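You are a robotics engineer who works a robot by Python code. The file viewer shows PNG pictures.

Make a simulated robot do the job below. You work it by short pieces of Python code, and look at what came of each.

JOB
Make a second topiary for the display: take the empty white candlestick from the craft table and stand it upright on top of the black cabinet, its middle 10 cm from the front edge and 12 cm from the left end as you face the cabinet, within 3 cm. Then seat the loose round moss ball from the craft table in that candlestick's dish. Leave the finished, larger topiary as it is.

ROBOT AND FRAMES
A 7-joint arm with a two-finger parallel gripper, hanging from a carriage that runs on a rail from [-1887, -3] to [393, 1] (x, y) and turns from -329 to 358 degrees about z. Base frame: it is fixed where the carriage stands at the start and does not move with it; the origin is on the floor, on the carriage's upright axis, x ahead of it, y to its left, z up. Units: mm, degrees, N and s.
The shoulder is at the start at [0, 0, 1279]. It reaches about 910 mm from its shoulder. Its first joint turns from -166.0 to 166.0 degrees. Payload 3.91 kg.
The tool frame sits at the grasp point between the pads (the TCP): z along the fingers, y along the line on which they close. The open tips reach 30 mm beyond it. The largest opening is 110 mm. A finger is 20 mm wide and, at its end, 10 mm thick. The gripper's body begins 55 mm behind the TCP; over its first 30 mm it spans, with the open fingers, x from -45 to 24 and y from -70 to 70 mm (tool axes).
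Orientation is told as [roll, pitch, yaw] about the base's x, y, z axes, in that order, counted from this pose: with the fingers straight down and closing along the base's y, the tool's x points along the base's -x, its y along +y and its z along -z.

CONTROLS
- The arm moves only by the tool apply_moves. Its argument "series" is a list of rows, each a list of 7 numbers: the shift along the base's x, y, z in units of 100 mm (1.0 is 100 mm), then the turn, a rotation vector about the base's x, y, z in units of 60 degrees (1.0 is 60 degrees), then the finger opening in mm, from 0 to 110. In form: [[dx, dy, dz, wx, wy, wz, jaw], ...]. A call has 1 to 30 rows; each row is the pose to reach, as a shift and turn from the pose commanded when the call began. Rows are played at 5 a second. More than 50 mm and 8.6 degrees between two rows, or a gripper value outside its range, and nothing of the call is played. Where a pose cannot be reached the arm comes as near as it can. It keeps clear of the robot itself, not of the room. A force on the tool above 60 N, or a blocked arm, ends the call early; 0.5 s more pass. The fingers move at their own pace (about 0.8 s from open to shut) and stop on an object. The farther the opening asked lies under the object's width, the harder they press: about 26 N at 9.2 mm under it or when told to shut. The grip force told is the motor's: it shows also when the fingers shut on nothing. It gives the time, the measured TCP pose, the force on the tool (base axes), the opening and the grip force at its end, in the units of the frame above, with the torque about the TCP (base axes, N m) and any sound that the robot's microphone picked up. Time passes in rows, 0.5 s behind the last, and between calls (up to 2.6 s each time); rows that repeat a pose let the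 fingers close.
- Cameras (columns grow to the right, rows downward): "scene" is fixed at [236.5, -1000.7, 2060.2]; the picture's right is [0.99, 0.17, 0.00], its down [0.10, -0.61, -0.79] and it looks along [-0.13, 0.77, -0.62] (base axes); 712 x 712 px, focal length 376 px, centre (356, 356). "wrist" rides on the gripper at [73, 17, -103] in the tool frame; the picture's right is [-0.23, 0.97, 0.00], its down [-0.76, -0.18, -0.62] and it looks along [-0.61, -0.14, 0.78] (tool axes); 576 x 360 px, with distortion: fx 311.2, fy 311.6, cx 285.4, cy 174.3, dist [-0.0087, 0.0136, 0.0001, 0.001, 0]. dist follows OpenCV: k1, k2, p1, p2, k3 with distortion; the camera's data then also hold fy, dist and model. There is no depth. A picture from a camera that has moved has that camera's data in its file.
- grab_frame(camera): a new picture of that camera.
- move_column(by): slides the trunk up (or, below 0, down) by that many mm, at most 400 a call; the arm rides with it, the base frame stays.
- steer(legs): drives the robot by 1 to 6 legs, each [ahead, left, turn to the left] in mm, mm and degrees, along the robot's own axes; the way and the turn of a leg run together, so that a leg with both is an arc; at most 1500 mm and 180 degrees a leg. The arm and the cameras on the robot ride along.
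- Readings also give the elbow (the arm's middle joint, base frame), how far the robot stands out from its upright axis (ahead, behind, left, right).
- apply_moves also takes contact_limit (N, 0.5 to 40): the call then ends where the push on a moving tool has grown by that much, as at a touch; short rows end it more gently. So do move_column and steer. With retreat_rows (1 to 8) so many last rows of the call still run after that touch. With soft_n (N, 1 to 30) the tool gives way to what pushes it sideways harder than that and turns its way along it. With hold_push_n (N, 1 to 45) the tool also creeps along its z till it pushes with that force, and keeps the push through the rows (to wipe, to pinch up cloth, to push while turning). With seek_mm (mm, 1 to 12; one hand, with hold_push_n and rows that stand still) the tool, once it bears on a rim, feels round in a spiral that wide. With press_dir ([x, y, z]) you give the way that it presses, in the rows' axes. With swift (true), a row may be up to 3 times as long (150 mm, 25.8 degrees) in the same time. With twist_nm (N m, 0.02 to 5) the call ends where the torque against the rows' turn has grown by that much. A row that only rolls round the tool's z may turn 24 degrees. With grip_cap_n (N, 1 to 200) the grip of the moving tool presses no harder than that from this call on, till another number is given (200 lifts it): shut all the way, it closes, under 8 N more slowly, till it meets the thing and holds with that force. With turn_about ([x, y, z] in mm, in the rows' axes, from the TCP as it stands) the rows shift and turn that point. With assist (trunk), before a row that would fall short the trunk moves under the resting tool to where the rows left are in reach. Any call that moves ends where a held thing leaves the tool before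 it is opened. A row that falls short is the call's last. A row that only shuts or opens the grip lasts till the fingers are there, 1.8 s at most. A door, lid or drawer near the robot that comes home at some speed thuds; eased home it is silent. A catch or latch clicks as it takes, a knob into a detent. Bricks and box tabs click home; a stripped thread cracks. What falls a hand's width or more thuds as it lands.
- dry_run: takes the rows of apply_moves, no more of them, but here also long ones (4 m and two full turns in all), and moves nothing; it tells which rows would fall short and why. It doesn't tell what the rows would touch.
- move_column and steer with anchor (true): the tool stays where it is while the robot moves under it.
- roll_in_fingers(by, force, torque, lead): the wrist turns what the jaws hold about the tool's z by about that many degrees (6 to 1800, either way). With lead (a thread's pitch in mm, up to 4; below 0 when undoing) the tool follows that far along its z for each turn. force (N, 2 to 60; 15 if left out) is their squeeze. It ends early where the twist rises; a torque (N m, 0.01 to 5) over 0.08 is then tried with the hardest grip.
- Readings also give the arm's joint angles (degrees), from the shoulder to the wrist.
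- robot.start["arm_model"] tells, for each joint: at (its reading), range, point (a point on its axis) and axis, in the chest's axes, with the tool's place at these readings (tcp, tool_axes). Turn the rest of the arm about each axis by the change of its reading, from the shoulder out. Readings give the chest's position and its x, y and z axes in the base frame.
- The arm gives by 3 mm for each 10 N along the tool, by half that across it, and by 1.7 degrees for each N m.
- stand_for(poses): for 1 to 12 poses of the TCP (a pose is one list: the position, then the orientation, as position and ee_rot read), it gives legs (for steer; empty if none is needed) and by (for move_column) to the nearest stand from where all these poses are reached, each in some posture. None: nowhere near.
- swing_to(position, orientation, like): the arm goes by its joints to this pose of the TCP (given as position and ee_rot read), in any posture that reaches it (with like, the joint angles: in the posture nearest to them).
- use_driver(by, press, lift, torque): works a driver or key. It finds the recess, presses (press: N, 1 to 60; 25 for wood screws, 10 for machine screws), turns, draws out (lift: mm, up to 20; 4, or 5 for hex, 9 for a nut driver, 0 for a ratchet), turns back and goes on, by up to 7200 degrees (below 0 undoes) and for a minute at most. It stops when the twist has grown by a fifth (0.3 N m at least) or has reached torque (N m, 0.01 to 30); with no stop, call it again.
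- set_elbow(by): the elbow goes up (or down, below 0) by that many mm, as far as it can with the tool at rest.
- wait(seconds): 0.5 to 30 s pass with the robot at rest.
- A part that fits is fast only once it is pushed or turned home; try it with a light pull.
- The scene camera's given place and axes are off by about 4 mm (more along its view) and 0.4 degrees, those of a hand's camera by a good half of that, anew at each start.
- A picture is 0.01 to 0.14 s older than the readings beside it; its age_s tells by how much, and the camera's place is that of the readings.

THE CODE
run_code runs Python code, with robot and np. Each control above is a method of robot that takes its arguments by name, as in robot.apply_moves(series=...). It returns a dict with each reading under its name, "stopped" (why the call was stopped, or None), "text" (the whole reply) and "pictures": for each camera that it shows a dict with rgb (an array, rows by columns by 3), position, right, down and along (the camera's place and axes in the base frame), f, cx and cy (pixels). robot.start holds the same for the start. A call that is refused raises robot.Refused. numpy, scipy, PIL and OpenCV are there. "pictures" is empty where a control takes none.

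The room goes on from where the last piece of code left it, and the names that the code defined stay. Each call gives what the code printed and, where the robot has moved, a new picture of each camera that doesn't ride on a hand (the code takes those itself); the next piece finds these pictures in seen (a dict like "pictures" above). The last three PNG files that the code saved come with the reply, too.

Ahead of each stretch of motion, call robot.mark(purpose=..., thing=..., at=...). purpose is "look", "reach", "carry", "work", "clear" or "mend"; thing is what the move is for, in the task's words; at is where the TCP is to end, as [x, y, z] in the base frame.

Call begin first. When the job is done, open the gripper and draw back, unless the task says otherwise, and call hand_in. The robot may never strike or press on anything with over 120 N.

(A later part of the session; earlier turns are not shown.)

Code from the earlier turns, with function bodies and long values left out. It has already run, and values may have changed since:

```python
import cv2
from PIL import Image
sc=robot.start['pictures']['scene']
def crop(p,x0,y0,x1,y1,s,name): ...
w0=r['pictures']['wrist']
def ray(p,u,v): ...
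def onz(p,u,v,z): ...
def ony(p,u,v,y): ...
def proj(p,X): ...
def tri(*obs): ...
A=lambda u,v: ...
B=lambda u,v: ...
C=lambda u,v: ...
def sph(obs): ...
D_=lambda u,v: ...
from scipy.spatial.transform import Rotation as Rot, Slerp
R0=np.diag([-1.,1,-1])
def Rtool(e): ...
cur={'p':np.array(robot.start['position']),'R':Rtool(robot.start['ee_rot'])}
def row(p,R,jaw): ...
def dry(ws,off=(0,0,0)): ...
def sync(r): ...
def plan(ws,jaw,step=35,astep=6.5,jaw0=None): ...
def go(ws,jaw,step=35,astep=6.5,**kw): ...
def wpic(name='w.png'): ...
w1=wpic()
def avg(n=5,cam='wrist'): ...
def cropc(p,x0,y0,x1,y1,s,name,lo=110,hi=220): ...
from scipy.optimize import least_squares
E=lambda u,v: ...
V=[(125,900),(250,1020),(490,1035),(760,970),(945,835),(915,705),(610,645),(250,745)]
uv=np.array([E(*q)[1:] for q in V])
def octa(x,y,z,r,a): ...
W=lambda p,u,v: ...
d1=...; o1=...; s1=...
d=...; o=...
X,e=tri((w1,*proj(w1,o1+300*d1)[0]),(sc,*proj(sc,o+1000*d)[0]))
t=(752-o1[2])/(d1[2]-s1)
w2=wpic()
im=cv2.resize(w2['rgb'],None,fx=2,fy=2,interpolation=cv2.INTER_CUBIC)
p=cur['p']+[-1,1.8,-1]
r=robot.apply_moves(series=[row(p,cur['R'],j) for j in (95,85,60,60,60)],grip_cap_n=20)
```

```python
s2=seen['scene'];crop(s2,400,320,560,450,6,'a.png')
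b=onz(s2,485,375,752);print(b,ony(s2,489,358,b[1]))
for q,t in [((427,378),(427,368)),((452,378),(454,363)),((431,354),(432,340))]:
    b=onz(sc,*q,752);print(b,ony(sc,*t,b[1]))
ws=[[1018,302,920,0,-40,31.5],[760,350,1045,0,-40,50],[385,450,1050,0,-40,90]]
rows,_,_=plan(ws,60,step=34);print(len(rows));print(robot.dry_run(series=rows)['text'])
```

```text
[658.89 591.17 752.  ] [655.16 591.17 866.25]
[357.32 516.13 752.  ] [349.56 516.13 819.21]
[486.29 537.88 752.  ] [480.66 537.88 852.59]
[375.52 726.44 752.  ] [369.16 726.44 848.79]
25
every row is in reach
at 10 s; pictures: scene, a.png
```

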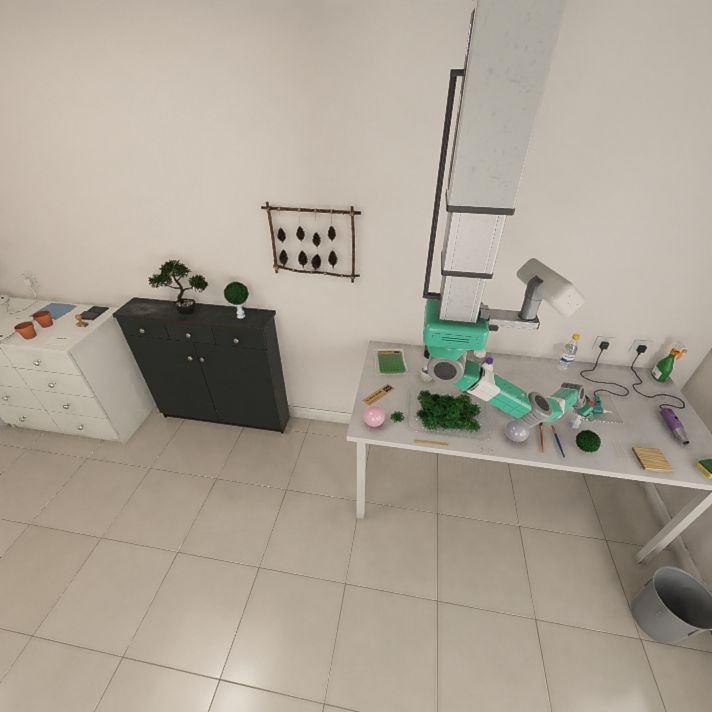

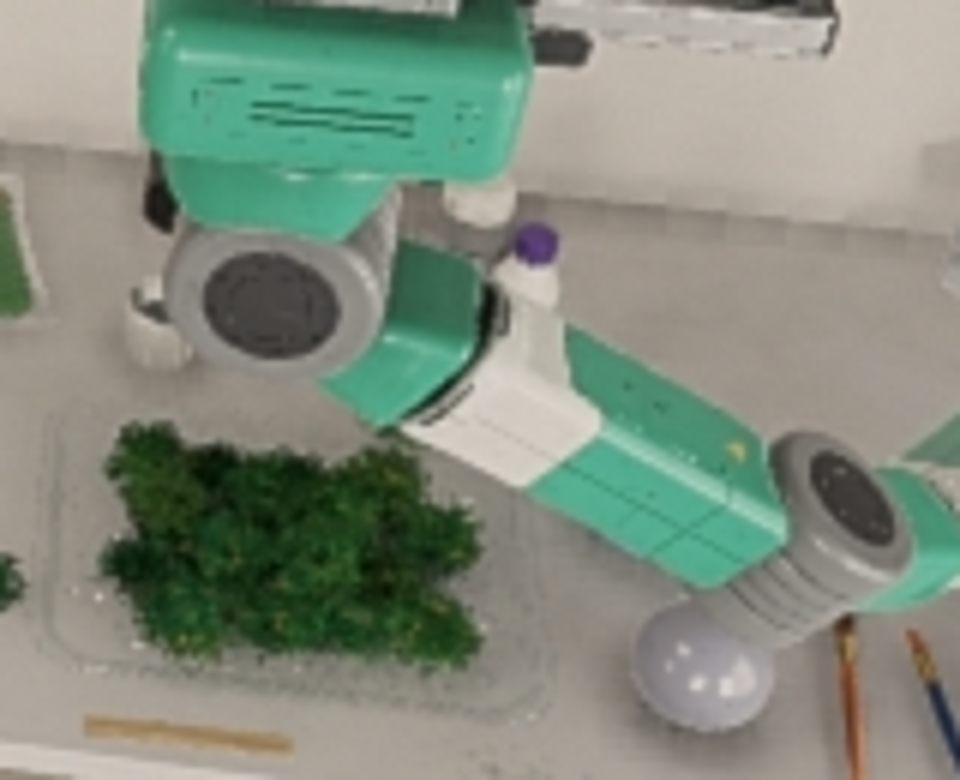

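```python
robot.mark(purpose='carry',thing='empty white candlestick',at=[-1353,710,989])
r=go(ws,60,step=34)
w4=wpic()
```

```text
time_s: 11.4
position: [979.3, 305.8, 972.1]
ee_rot: [-0.3, -40.0, 37.0]
force: [0.2, -0.5, 0.1]
torque: [0.01, 0.01, 0.0]
gripper_width: 59.9
grasp_force: 0.0
joint angles: [18.7, 68.1, -88.5, 84.2, 45.9, -54.9, 35.5]
elbow: [699.0, -70.2, 1148.1]
joints allow a turn about the tool's z of: [170.0, -260.0]
trunk travel left (down, up): [-282.0, 298.0]
robot x, y, heading: [371.5, 4.8, 0.1]
stands out: [652.0, 94.0, 354.0, 142.0]
chest position: [371.3, 0.7, 1279.5]
chest axes: [[1.0, -0.0017, 0.0001], [0.0017, 1.0, 0.0001], [-0.0001, -0.0001, 1.0]]
stopped in row 6: the held thing left the tool; the commanded pose is now the measured one
at 11 s; pictures: scene, w.png
```

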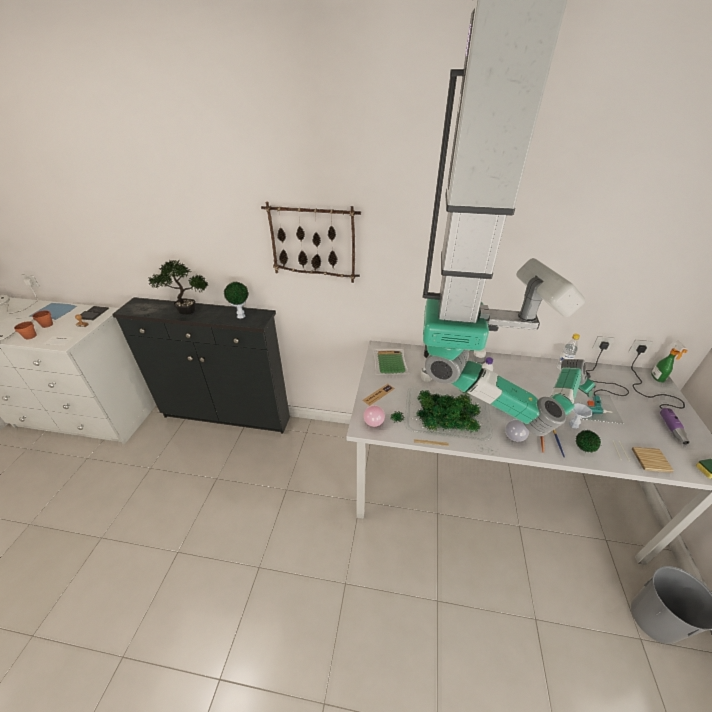

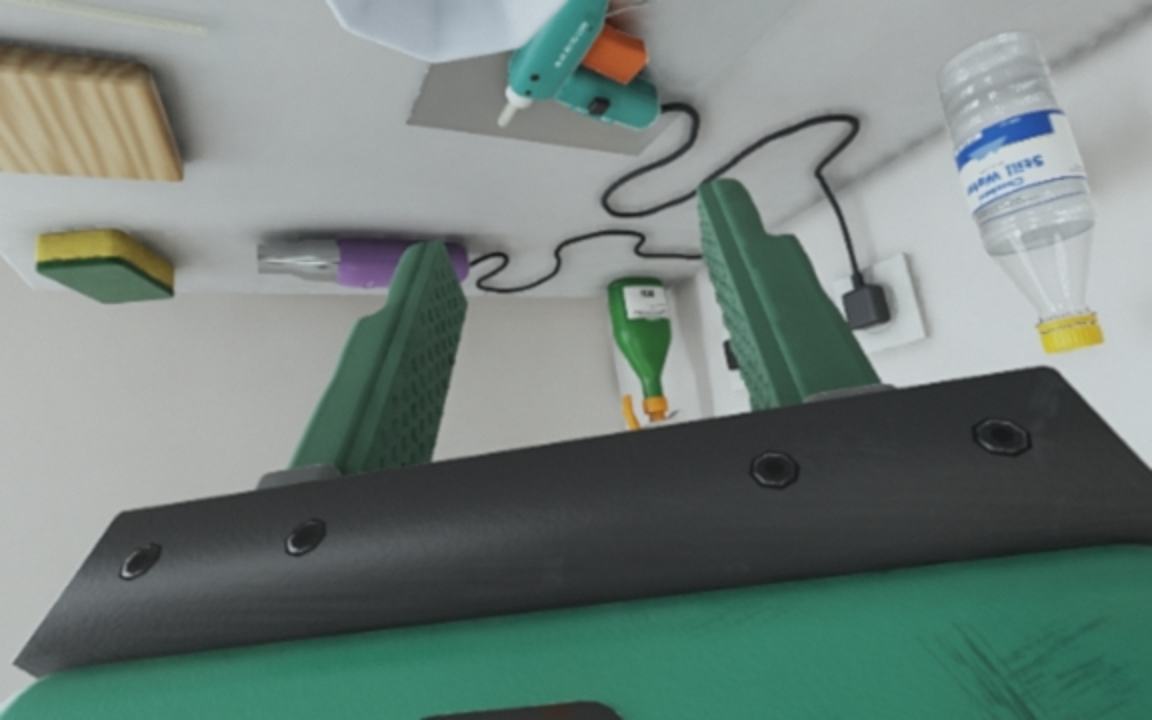

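```python
s3=avg(5,'scene')
crop(s3,560,395,610,460,16,'a.png')
w4=avg(3)
im=cv2.resize(w4['rgb'],None,fx=2,fy=2,interpolation=cv2.INTER_CUBIC)
for u,v in proj(w4,octa(1024,305,846,43.7,-81)): cv2.circle(im,(int(u*2+1),int(v*2+1)),3,(255,0,0),-1)
Image.fromarray(im).save('w.png')
```

```text
at 11 s; pictures: a.png, w.png
```

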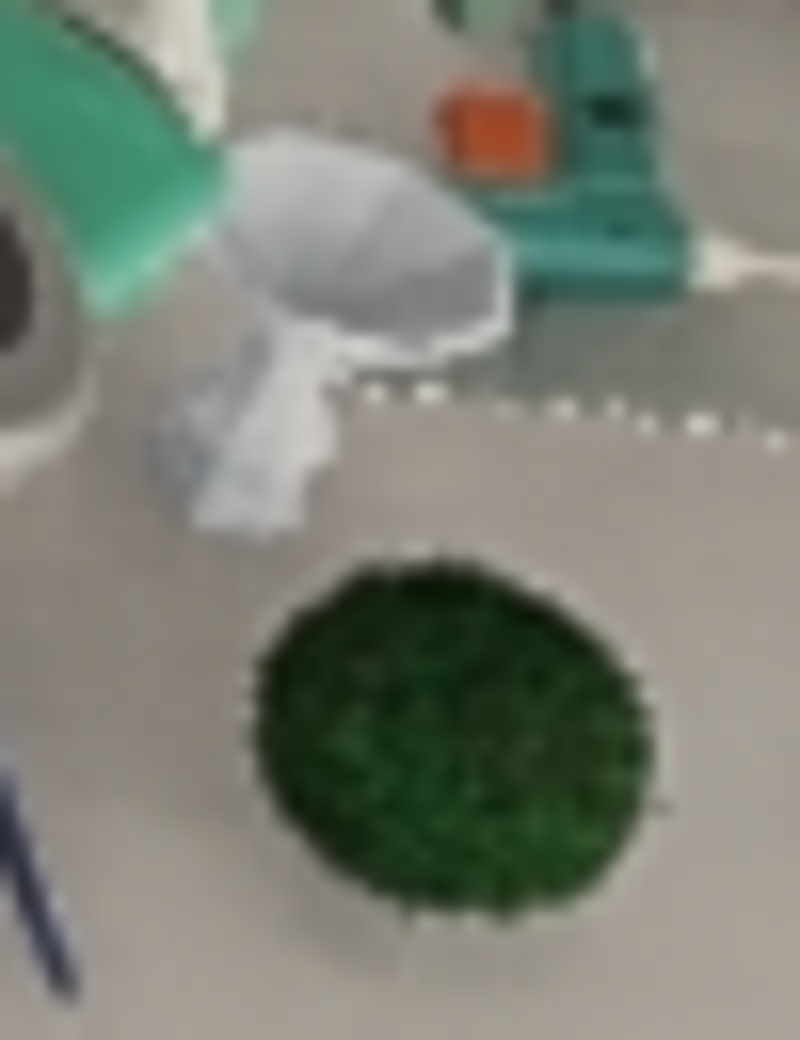

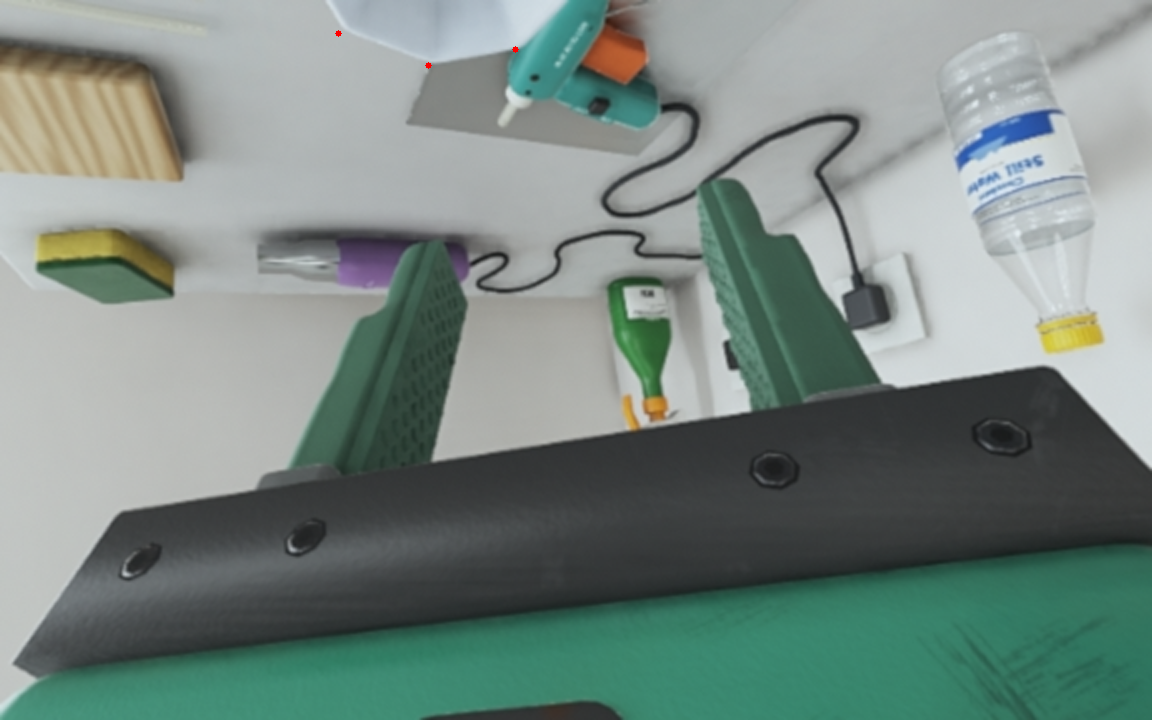

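```python
def onplane(p,u,v,P0,n):
    o,d=ray(p,u,v);n=np.array(n);return o+d*((np.array(P0)-o)@n)/(d@n)
c0=np.array([1024,305,0.])
for ang,pts in [(-81,[E(215,95),E(255,295),E(375,520),E(370,610),E(125,900),W(w2,434,28),W(w2,490,140),W(w2,484,195),W(w2,421,252),W(w2,349,338)]),
                (189,[E(475,140),E(490,350),E(520,520),E(610,645),W(w2,545,20),W(w2,556,130),W(w2,600,180),W(w2,635,225)])]:
    e=np.array([np.cos(np.radians(ang)),np.sin(np.radians(ang)),0]);n=[-e[1],e[0],0]
    for q in pts:
        X=onplane(*q,c0,n);print(ang,round((X-c0)@e,1),round(X[2],1))
uv4=np.array([W(w4,*q)[1:] for q in [(345,30),(433,61),(519,46)]])
s=least_squares(lambda q:(proj(w4,octa(q[0],q[1],846,43.7,q[2]))[1:4]-uv4).ravel(),[1024,305,-81]);print(s.x,s.fun)
crop(s3,490,380,545,450,12,'a.png')
for z in (780,790,800,810):
    pts=np.array([onz(*W(w0,*q),z) for q in [(1150,78),(1100,108),(1066,160),(1060,205),(1080,235),(1115,245),(1150,238)]])
    M=np.c_[2*pts[:,:2],np.ones(len(pts))];s=np.linalg.lstsq(M,(pts[:,:2]**2).sum(1),rcond=None)[0]
    print(z,s[:2],np.linalg.norm(pts[:,:2]-s[:2],axis=1).mean(),[np.linalg.norm(onz(*A(*q),z)[:2]-s[:2]).round(1) for q in [(70,357),(110,378),(128,415),(105,450),(60,456)]])
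crop(sc,470,335,535,430,10,'b.png');print(proj(sc,w0['position']))
```

```text
-81 22.4 751.6
-81 21.2 776.9
-81 11.9 804.9
-81 13.8 815.4
-81 43.1 845.5
-81 20.9 775.5
-81 11.8 803.2
-81 14.5 815.9
-81 28.4 827.9
-81 43.1 844.3
189 24.1 778.7
189 15.4 796.2
189 16.2 816.1
189 42.7 845.1
189 15.2 785.8
189 10.8 807.8
189 31.7 830.3
189 42.9 843.4
[1021.74  306.21  -80.98] [-0.76 -0.24 -0.08  0.68  0.97 -0.02]
780 [746.73 389.28] 74.74698922600967 [np.float64(74.7), np.float64(77.3), np.float64(71.6), np.float64(70.3), np.float64(71.3)]
790 [740.72 380.63] 73.12943914554502 [np.float64(73.0), np.float64(77.1), np.float64(73.2), np.float64(72.7), np.float64(72.9)]
800 [734.72 371.98] 71.51188906508958 [np.float64(71.3), np.float64(77.1), np.float64(74.9), np.float64(75.1), np.float64(74.7)]
810 [728.72 363.33] 69.89433898464924 [np.float64(69.8), np.float64(77.1), np.float64(76.7), np.float64(77.6), np.float64(76.4)]
[[475.39 374.97]]
at 11 s; pictures: a.png, b.png
```

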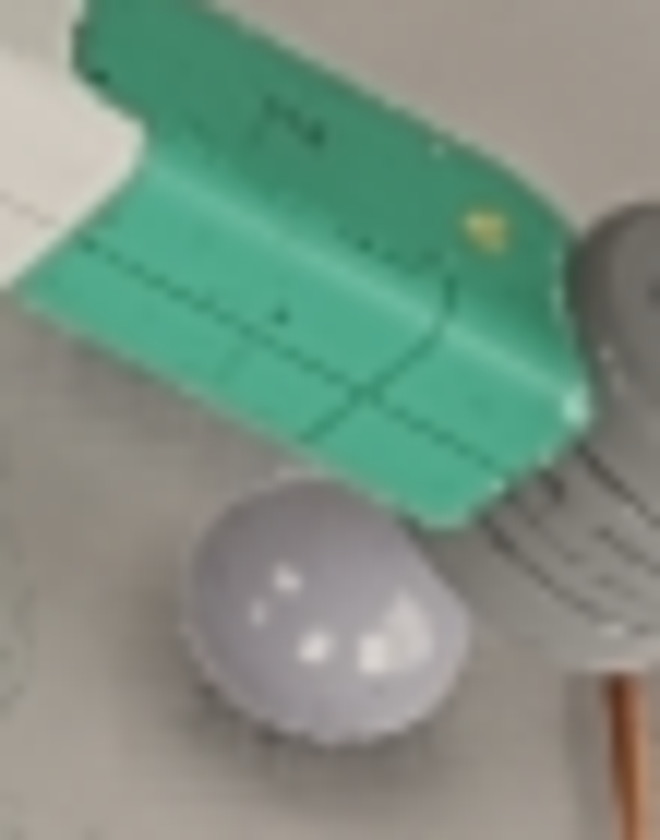

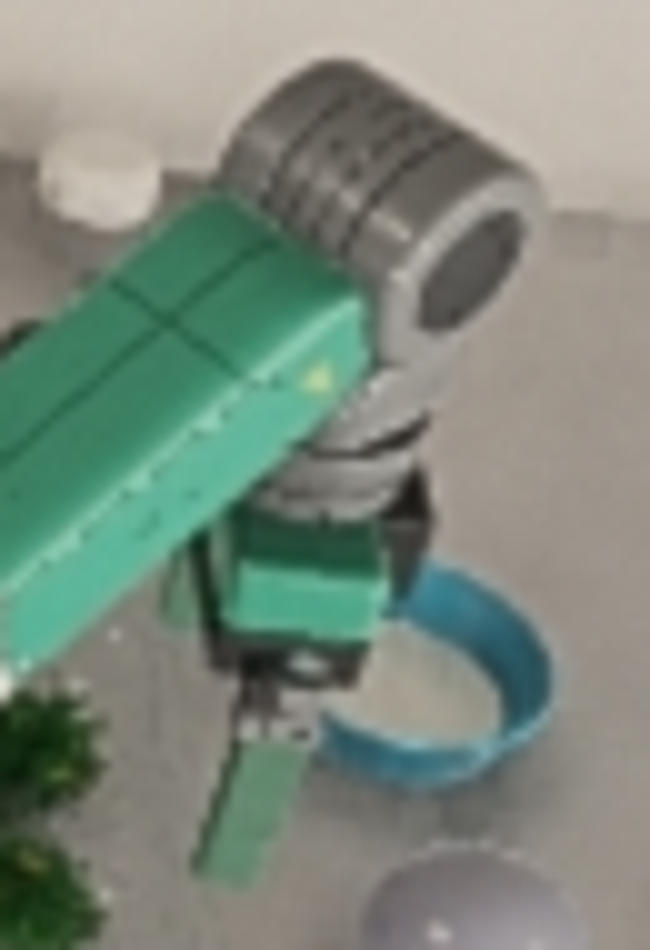

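```python
def eul(R): return list(Rot.from_matrix(R@R0.T).as_euler('xyz',degrees=True))
def ori(tilt,yaw,roll=180): return eul(Rtool([0,-tilt,yaw])@Rot.from_euler('z',roll,degrees=True).as_matrix())
am=robot.start['arm_model']
def fk(q):
    R=np.eye(3);t=np.zeros(3);pts=[]
    for i in range(7):
        a=np.array(am['axis'][i]);p=np.array(am['point'][i]);pts.append(R@p+t)
        Ri=Rot.from_rotvec(a/np.linalg.norm(a)*np.radians(q[i]-am['at'][i])).as_matrix()
        t=t+R@(p-Ri@p);R=R@Ri
    return R@np.array(am['tcp'])+t,R@np.array(am['tool_axes']).T,pts
def ik(p,R,q0):
    def f(q):
        P,Q,_=fk(q);return np.r_[P-p,5*Rot.from_matrix(Q@R.T).as_rotvec(degrees=True),0.05*(q-q0)]
    return least_squares(f,q0).x
ax=np.array([1021.7,306.2,800]);oG=ori(68,-13.5);zt=Rtool(oG)[:,2]
pg=ax-14*zt;pp=ax-100*zt;print(pg,pp,oG)
for sgn in (1,-1):
    q=np.array(r['joint angles']);ch=np.array(r['chest position'])
    ws=[list(cur['p']+(pp+[0,0,130]-cur['p'])*f)+ori(40+28*f,37-50.5*f,sgn*180*f) for f in np.linspace(0,1,9)[1:]]+[list(pg+[0,0,130])+oG]
    ws+=[list(pg+[0,0,200])+oG,[780,360,1140]+ori(68,25),[580,410,1140]+ori(68,58),[385,480,1140]+ori(68,90),[385,697,1080]+ori(68,90)]
    for w in ws:
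        q=ik(np.array(w[:3])-ch,Rtool(w[3:]),q);print(q.round(0),(fk(q)[2][3]+ch).round(0))
    dry(ws)
```

```text
[1009.08  309.23  805.24] [931.54 327.84 837.46] [np.float64(2.5444437451708134e-14), np.float64(68.00000000000001), np.float64(166.50000000000003)]
[ 18.  60. -82.  87.  33. -60.  63.] [ 677.  -62. 1105.]
[ 16.  51. -75.  90.  19. -65.  88.] [ 653.  -44. 1064.]
[ 12.  43. -67.  91.   7. -69. 113.] [ 628.  -21. 1031.]
[  7.  38. -61.  92.  -5. -71. 138.] [ 605.    4. 1009.]
[  1.  34. -55.  91. -16. -73. 165.] [587.  26. 995.]
[ -5.  31. -50.  89. -26. -75. 193.] [574.  46. 989.]
[-11.  31. -46.  86. -35. -77. 221.] [567.  65. 987.]
[-16.  31. -42.  82. -43. -81. 250.] [563.  84. 989.]
[-16.  38. -40.  64. -41. -69. 256.] [ 598.   92. 1018.]
[-15.  40. -39.  73. -37. -75. 247.] [ 608.   89. 1026.]
[ -6.  25. -50. 129. -17. -87. 211.] [542.  47. 969.]
[ -8.  13. -62. 146.  -6. -86. 195.] [462.  46. 937.]
[-25.  20. -68. 143.   6. -82. 197.] [480.  90. 951.]
[-49.  42. -57.  97.   7. -56. 210.] [ 512.  212. 1027.]
every row is in reach

[ 19.  71. -94.  87.  39. -54.  29.] [ 701.  -72. 1162.]
[  18.   75. -100.   90.   31.  -55.   23.] [ 708.  -67. 1180.]
[  15.   79. -106.   91.   25.  -58.   17.] [ 716.  -53. 1201.]
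[  10.   83. -113.   92.   23.  -63.    9.] [ 723.  -28. 1225.]
[   5.   88. -119.   91.   23.  -69.   -1.] [ 727.    4. 1246.]
[  -1.   91. -124.   89.   26.  -75.  -14.] [ 726.   41. 1262.]
[  -8.   93. -130.   86.   31.  -80.  -29.] [ 720.   79. 1271.]
[ -14.   93. -134.   82.   37.  -84.  -46.] [ 710.  115. 1273.]
[ -15.   87. -137.   64.   35.  -72.  -51.] [ 707.  115. 1234.]
[ -11.   96. -134.   73.   38.  -75.  -53.] [ 715.   98. 1289.]
[   1.  119. -120.  129.   26.  -77.  -51.] [ 691.   26. 1437.]
[  -7.  119. -118.  146.   12.  -76.  -53.] [ 685.   75. 1435.]
[ -28.  115. -115.  142.    7.  -66.  -60.] [ 647.  183. 1417.]
[ -48.  102. -121.   97.    9.  -44.  -66.] [ 582.  284. 1334.]
every row is in reach
at 11 s; pictures: scene
```

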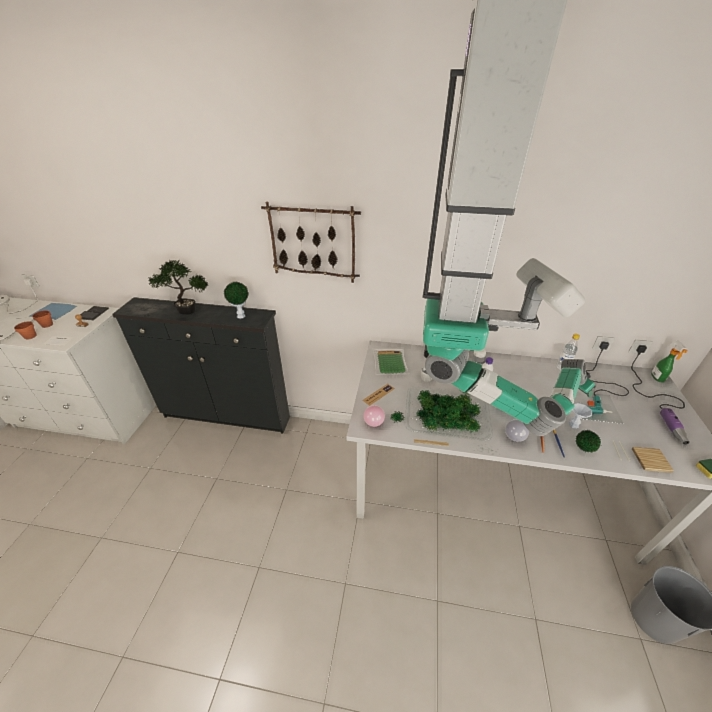

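```python
robot.mark(purpose='mend',thing='empty white candlestick',at=[float(v) for v in pg])
w=[list(pp+[0,0,90])+oG]
rows,_,_=plan(w,60,astep=8.2);print(len(rows),rows[-1],robot.dry_run(series=rows)['text'])
r=go(w,60,astep=8.2,grip_cap_n=200)
if not r['stopped'] and r['elbow'][2]>1020:
    r=robot.move_column(by=-90);print(r['text']);sync(r)
w5=wpic()
im=cv2.resize(w5['rgb'],None,fx=2,fy=2,interpolation=cv2.INTER_CUBIC)
for u,v in proj(w5,np.r_[octa(1021.7,306.2,846,43.7,-81),octa(1021.7,306.2,776,21,-81)]): cv2.circle(im,(int(u*2+1),int(v*2+1)),3,(255,0,0),-1)
Image.fromarray(im).save('w.png')
```

```text
21 [np.float64(-0.47756569085911676), np.float64(0.2204467722906645), np.float64(-0.44639340658408855), np.float64(-2.0593001835498637), np.float64(-0.42159371033923504), np.float64(1.380576773738492), 60] every row is in reach
time_s: 16.0
position: [929.0, 327.2, 927.1]
ee_rot: [-0.4, 68.1, 166.3]
force: [0.7, -0.2, 1.1]
torque: [-0.02, -0.02, -0.01]
gripper_width: 59.9
grasp_force: 0.1
joint angles: [-11.9, 84.0, -128.5, 77.3, 27.9, -86.3, -49.2]
elbow: [708.9, 101.5, 1216.6]
joints allow a turn about the tool's z of: [270.0, -130.0]
trunk travel left (down, up): [-282.0, 298.0]
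robot x, y, heading: [371.5, 4.8, 0.1]
stands out: [598.0, 94.0, 432.0, 94.0]
chest position: [370.7, 1.0, 1278.8]
chest axes: [[1.0, -0.0017, -0.0001], [0.0017, 1.0, 0.0], [0.0001, 0.0, 1.0]]
time_s: 17.7
position: [930.4, 327.4, 837.9]
ee_rot: [-0.8, 68.2, 165.8]
force: [-0.6, -0.7, 0.2]
torque: [0.0, -0.01, 0.01]
gripper_width: 59.9
grasp_force: 0.1
joint angles: [-11.8, 83.3, -128.0, 76.8, 27.3, -86.4, -49.4]
elbow: [706.9, 100.9, 1128.2]
trunk travel left (down, up): [-192.0, 388.0]
robot x, y, heading: [371.5, 4.8, 0.1]
stands out: [598.0, 94.0, 432.0, 94.0]
chest position: [371.6, 0.9, 1190.8]
chest axes: [[1.0, -0.0017, 0.0001], [0.0017, 1.0, 0.0001], [-0.0001, -0.0001, 1.0]]
at 18 s; pictures: scene, w.png
```

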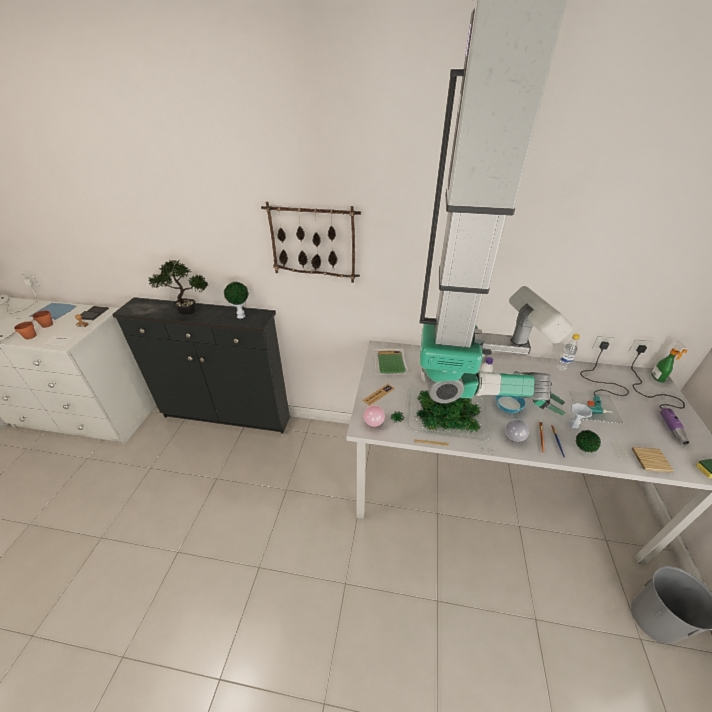

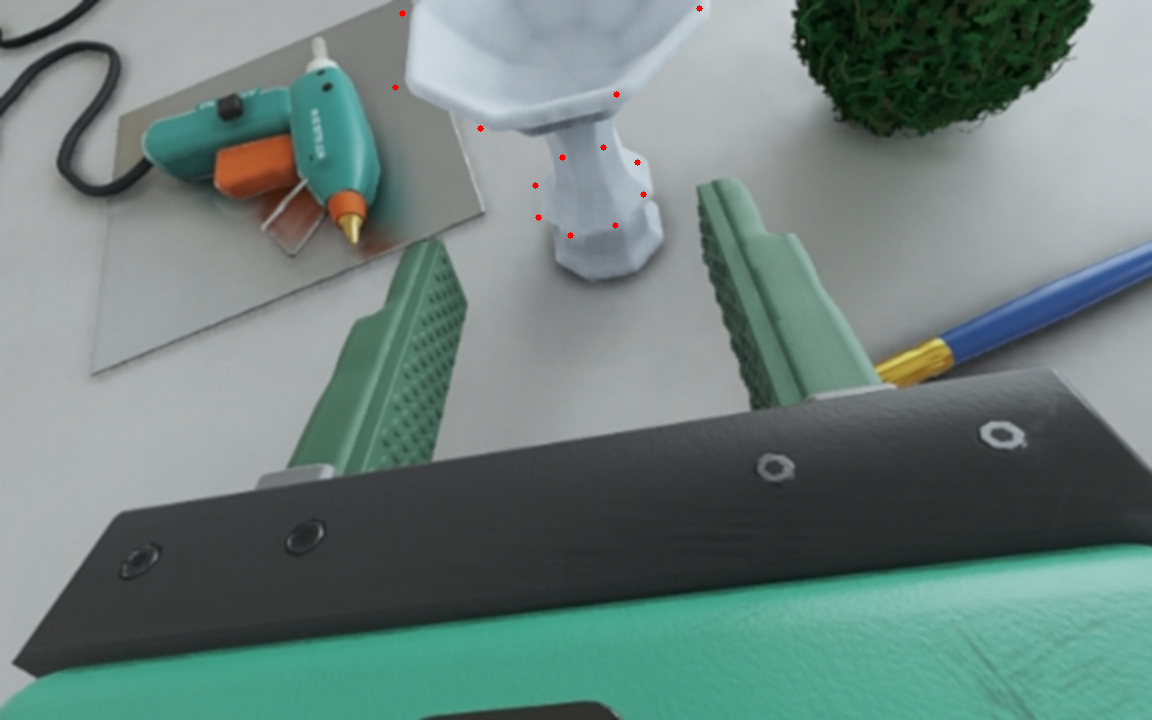

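```python
def tool_pts(r,pts): return np.array(r['position'])+np.array(pts)@Rtool(r['ee_rot']).T
print(proj(w5,tool_pts(r,[[10,30,30],[10,-30,30],[-10,30,30],[-10,-30,30]]))*2+1)
uv5=np.array([W(w5,*q)[1:] for q in [(412,10),(405,82),(491,120),(627,91),(710,8)]])
for z in (844,846,848):
    s=least_squares(lambda q:(proj(w5,octa(q[0],q[1],z,q[3],q[2]))[[4,5,6,7,0]]-uv5).ravel(),[1024,305,-81,43]);print(z,s.x,np.abs(s.fun).max())
uvf=np.array([W(w5,*q)[1:] for q in [(556,262),(591,281),(636,271),(664,240)]])
for z in (749,752):
    s=least_squares(lambda q:(proj(w5,octa(q[0],q[1],z,q[3],q[2]))[[5,6,7,0]]-uvf).ravel(),[1024,305,-81,23]);print(z,s.x,np.abs(s.fun).max())
crop(seen['scene'],490,355,610,455,8,'a.png')
```

```text
[[695.02 179.85]
 [445.53 233.81]
 [703.67 254.92]
 [472.4  300.84]]
844 [1024.78  302.71 -126.65   44.35] 1.492352203805055
846 [1021.48  303.2  -126.65   43.47] 1.4923522006731673
848 [1018.18  303.69 -126.65   42.59] 1.4923521733625904
749 [1021.95  303.52 -125.77   23.44] 0.39373173993490695
752 [1019.44  303.89 -125.77   23.08] 0.3937317562255487
at 18 s; pictures: a.png
```

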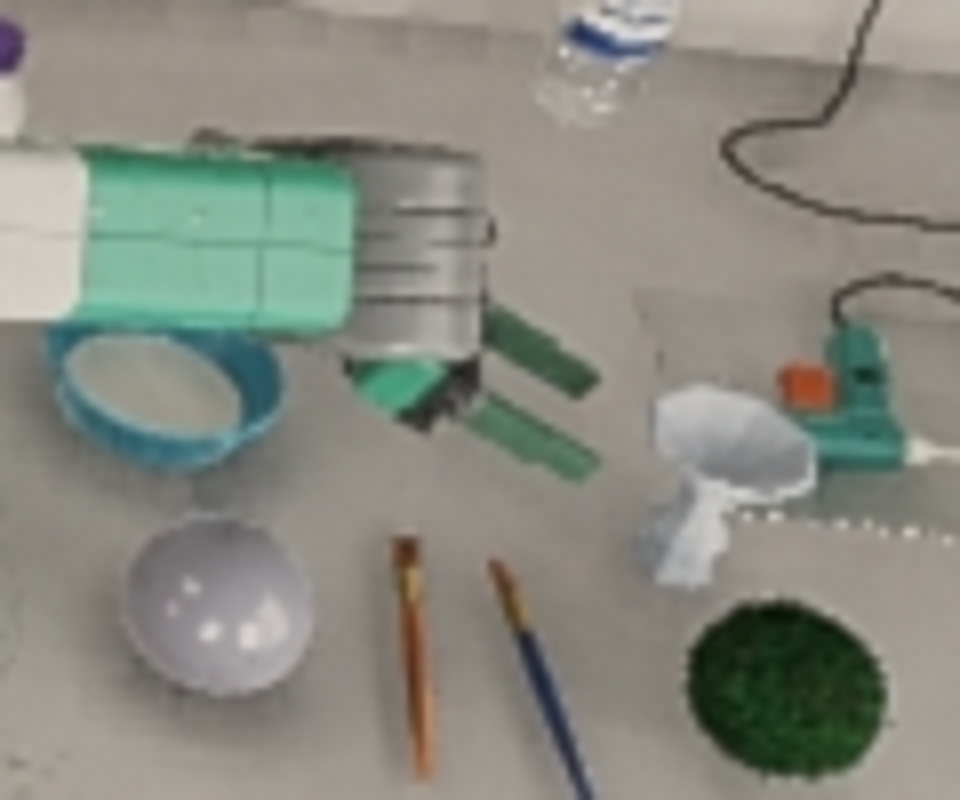

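```python
ax=np.array([1021.5,304.2,799.5]);pg=ax-14*zt
r=go([list(pg)+oG],60,step=16)
w6=wpic()
crop(robot.grab_frame(camera='scene')['pictures']['scene'],510,365,610,455,9,'a.png')
```

```text
time_s: 19.6
position: [1007.8, 309.6, 804.0]
ee_rot: [1.3, 67.7, 167.5]
force: [0.2, 0.3, -0.1]
torque: [0.0, 0.0, -0.03]
gripper_width: 59.9
grasp_force: 0.1
joint angles: [-12.4, 76.4, -125.6, 56.8, 23.3, -72.7, -56.9]
elbow: [696.7, 104.2, 1083.0]
joints allow a turn about the tool's z of: [270.0, -120.0]
trunk travel left (down, up): [-192.0, 388.0]
robot x, y, heading: [371.5, 4.8, 0.1]
stands out: [676.0, 94.0, 413.0, 94.0]
chest position: [372.0, 1.6, 1189.0]
chest axes: [[1.0, -0.0017, 0.0], [0.0017, 1.0, 0.0], [0.0, 0.0, 1.0]]
at 20 s; pictures: scene, w.png, a.png
```

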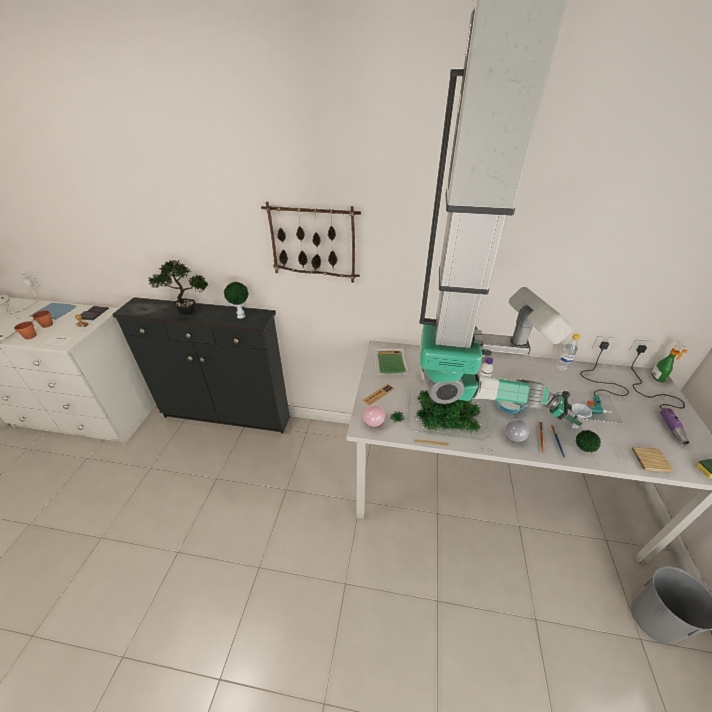

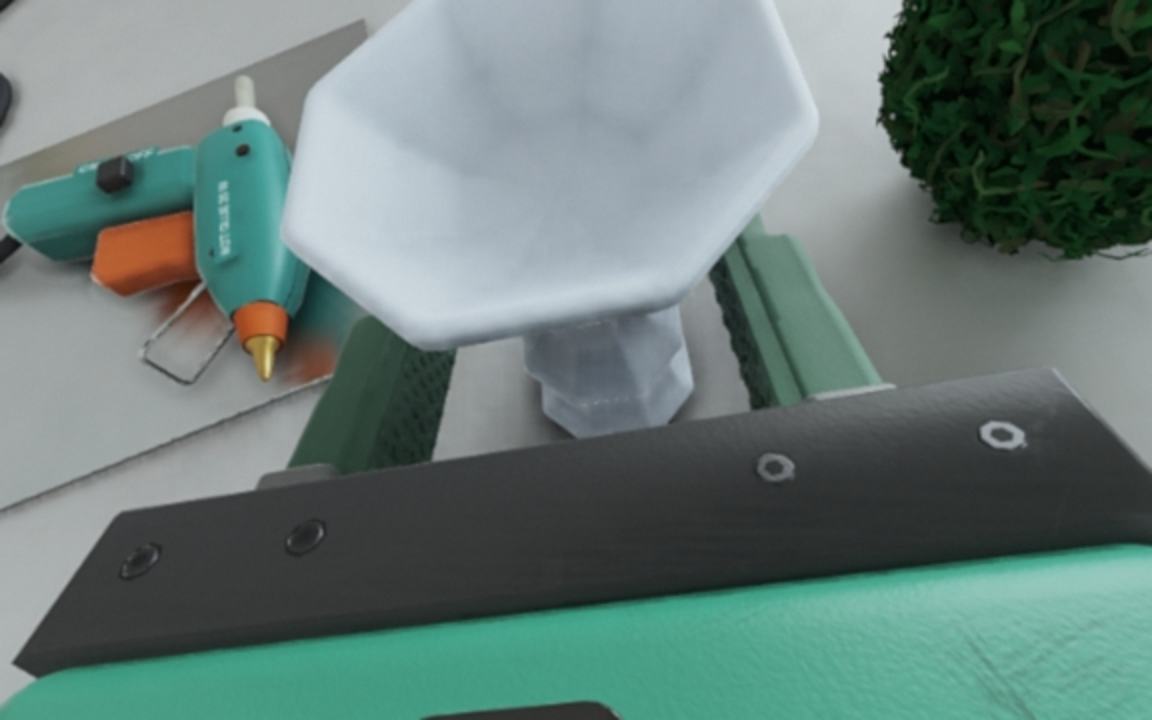

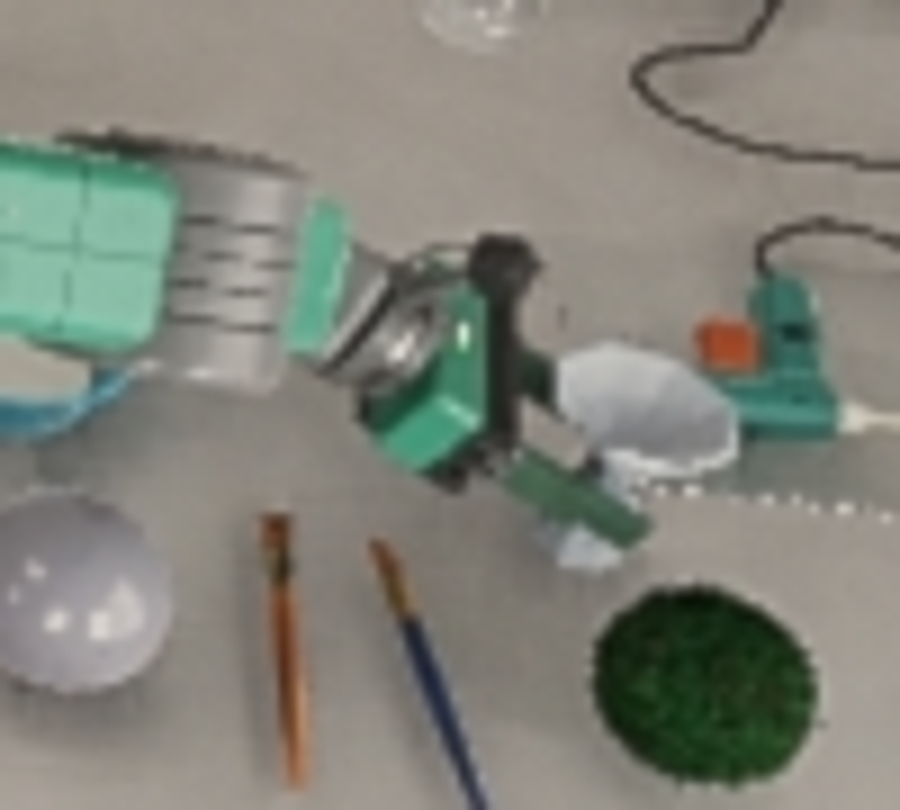

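```python
p=cur['p']+[0.5,-2,0.5]
r=robot.apply_moves(series=[row(p,cur['R'],j) for j in (45,33,24,0,0,0)]);cur['p']=p;print(r['text'])
g_c=r
w7=wpic()
```

```text
time_s: 21.6
position: [1009.1, 305.9, 805.6]
ee_rot: [1.2, 67.9, 167.3]
force: [1.1, -0.9, 2.2]
mean force: [0.25, -0.47, 2.28]
torque: [0.02, -0.15, -0.02]
gripper_width: 24.9
grasp_force: 25.8
joint angles: [-11.9, 76.7, -125.6, 57.4, 23.1, -72.9, -56.8]
elbow: [699.5, 102.7, 1085.0]
joints allow a turn about the tool's z of: [270.0, -120.0]
trunk travel left (down, up): [-192.0, 388.0]
robot x, y, heading: [371.5, 4.8, 0.1]
stands out: [674.0, 94.0, 411.0, 94.0]
chest position: [372.4, 1.7, 1189.0]
chest axes: [[1.0, -0.0017, 0.0004], [0.0017, 1.0, 0.0001], [-0.0004, -0.0001, 1.0]]
at 22 s; pictures: scene, w.png
```

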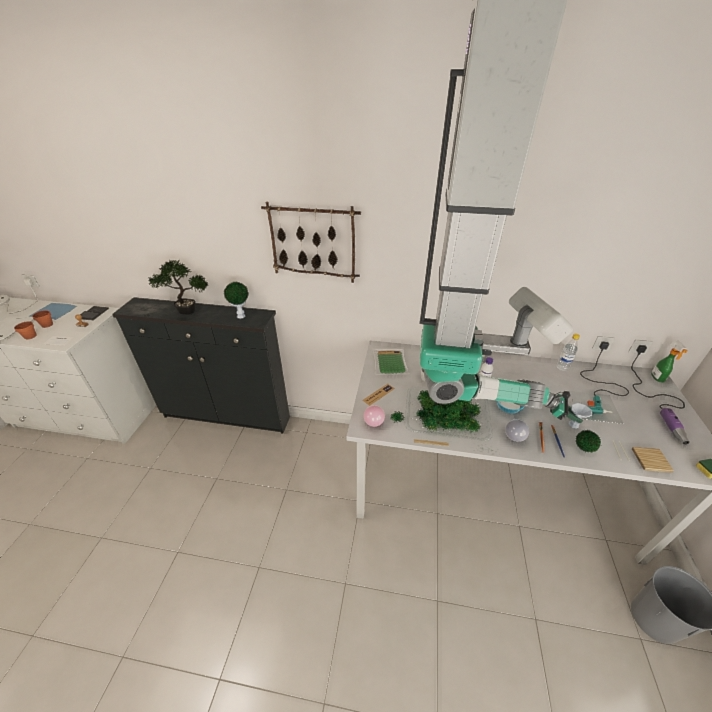

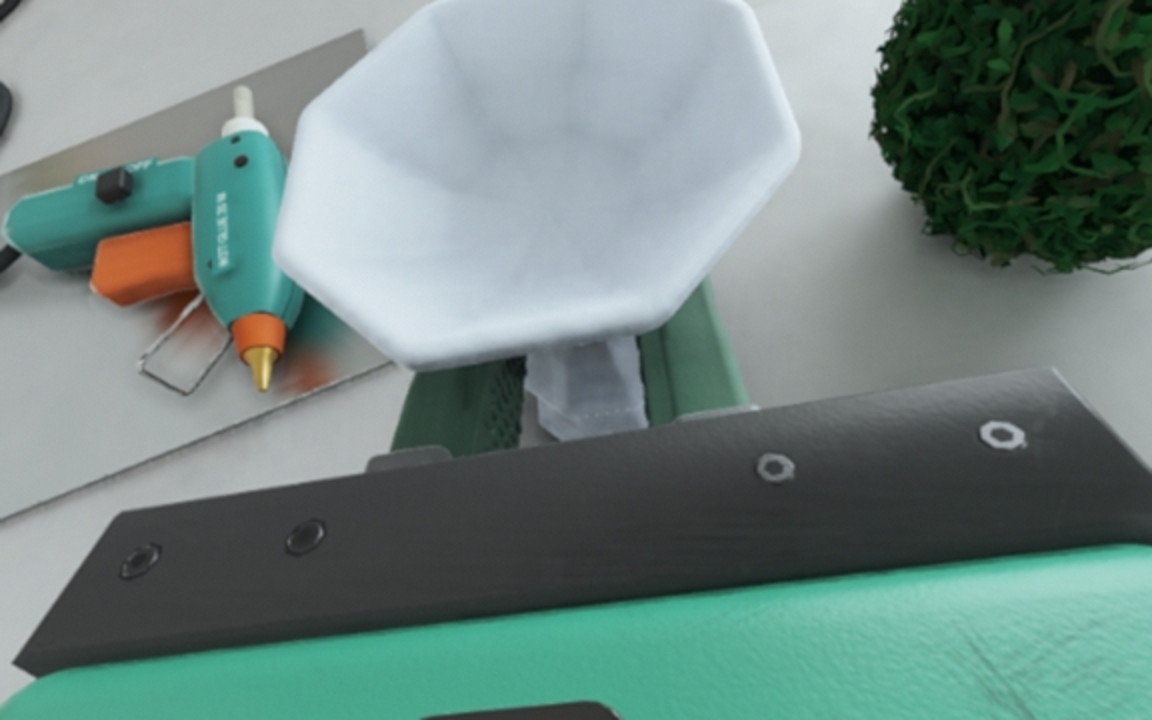

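```python
b=onz(sc,123,443,0);print('dresser',b,ony(sc,66,350,b[1]))
robot.mark(purpose='carry',thing='empty white candlestick',at=[-1356,697,952])
ws=[[1004,308,880]+oG,[830,385,1000]+ori(68,20),[621,470,1020]+ori(68,62)]
rows,_,_=plan(ws,0,step=28);t=robot.dry_run(series=rows)['text'];print(len(rows),t)
if t.startswith('every'):
    r=go(ws,0,step=28)
    w8=wpic()
```

```text
dresser [-1610.63   365.81     0.  ] [-1621.19   365.81   798.4 ]
21 every row is in reach
time_s: 26.2
position: [619.4, 470.2, 1019.6]
ee_rot: [1.3, 67.8, -116.7]
force: [-0.2, 0.2, -1.1]
torque: [-0.01, -0.04, 0.02]
gripper_width: 24.5
grasp_force: 25.9
joint angles: [-5.0, 105.5, -115.6, 131.9, 7.3, -64.9, -67.5]
elbow: [712.6, 64.9, 1268.7]
joints allow a turn about the tool's z of: [340.0, -30.0]
trunk travel left (down, up): [-192.0, 388.0]
robot x, y, heading: [371.5, 4.8, 0.1]
stands out: [423.0, 94.0, 508.0, 94.0]
chest position: [371.9, 1.6, 1189.2]
chest axes: [[1.0, -0.0017, -0.0001], [0.0017, 1.0, 0.0], [0.0001, 0.0, 1.0]]
at 26 s; pictures: scene, w.png
```

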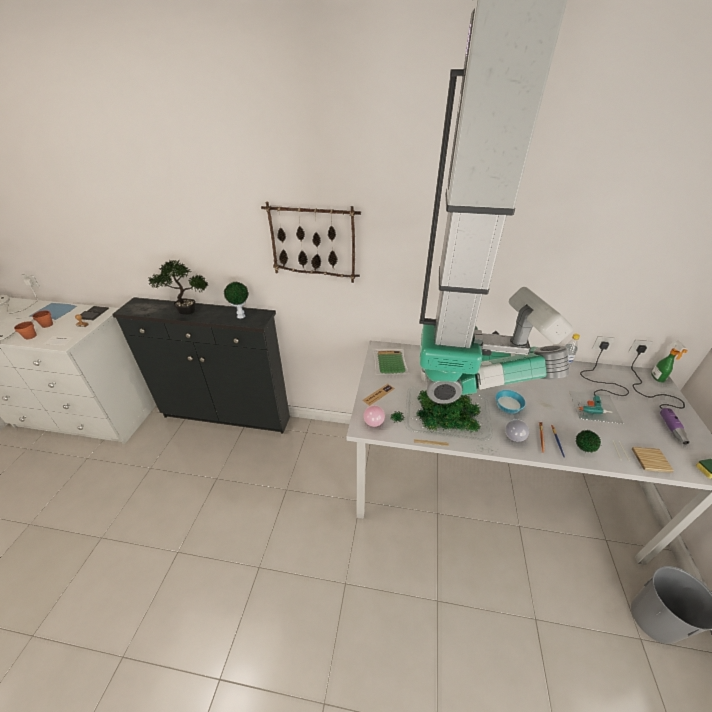

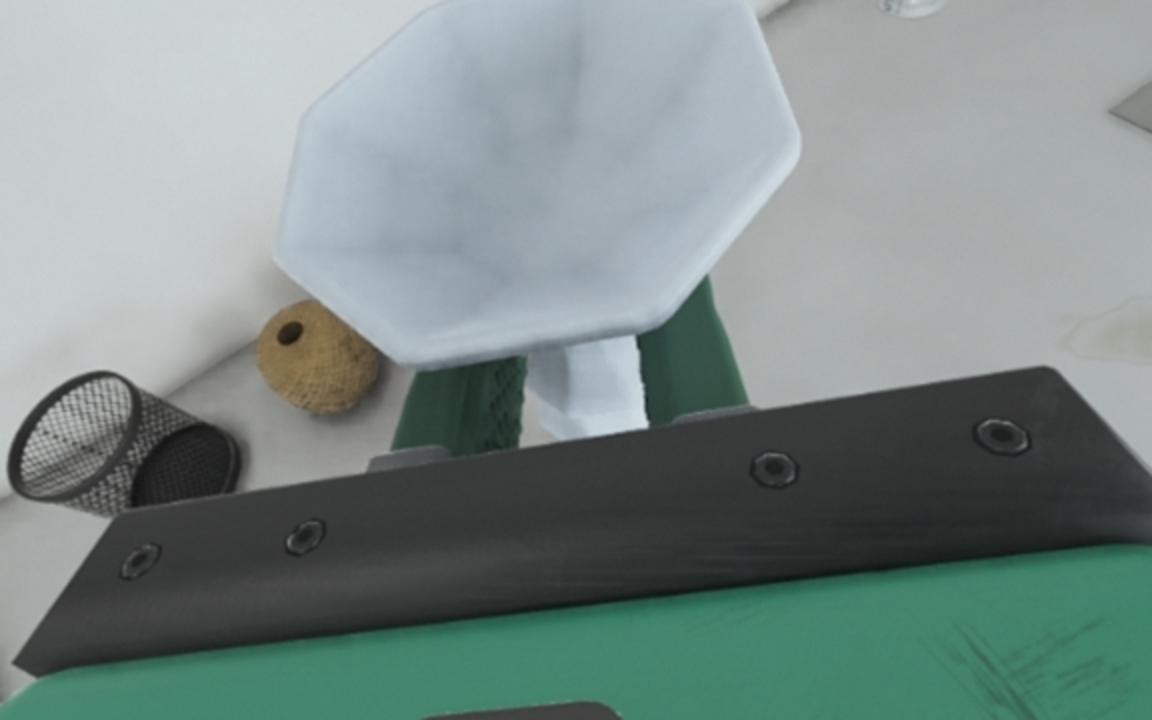

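```python
r=robot.steer(legs=[[-935,-1.6,0],[-935,-1.6,0]]);print(r['text']);sync(r)
w9=wpic()
im=cv2.resize(w9['rgb'],None,fx=2,fy=2,interpolation=cv2.INTER_CUBIC)
print(proj(w9,[[-1472,610,897],[-1472,805,897],[-1200,610,897]])*2+1)
```

```text
time_s: 35.8
position: [-1242.4, 468.6, 1019.3]
ee_rot: [1.3, 67.7, -116.4]
force: [-0.2, -0.8, -2.5]
torque: [-0.01, 0.04, 0.02]
gripper_width: 24.5
grasp_force: 25.6
joint angles: [-5.1, 105.4, -115.7, 131.7, 7.3, -64.9, -67.5]
elbow: [-1145.9, 61.9, 1267.8]
trunk travel left (down, up): [-191.0, 389.0]
robot x, y, heading: [-1488.3, -0.9, 0.5]
stands out: [423.0, 94.0, 509.0, 94.0]
chest position: [-1488.9, -2.9, 1188.7]
chest axes: [[1.0, 0.0066, -0.0001], [-0.0066, 1.0, -0.0002], [0.0001, 0.0002, 1.0]]
[[ 34.38 538.76]
 [  3.42 266.65]
 [541.91 213.98]]
at 36 s; pictures: scene, w.png
```

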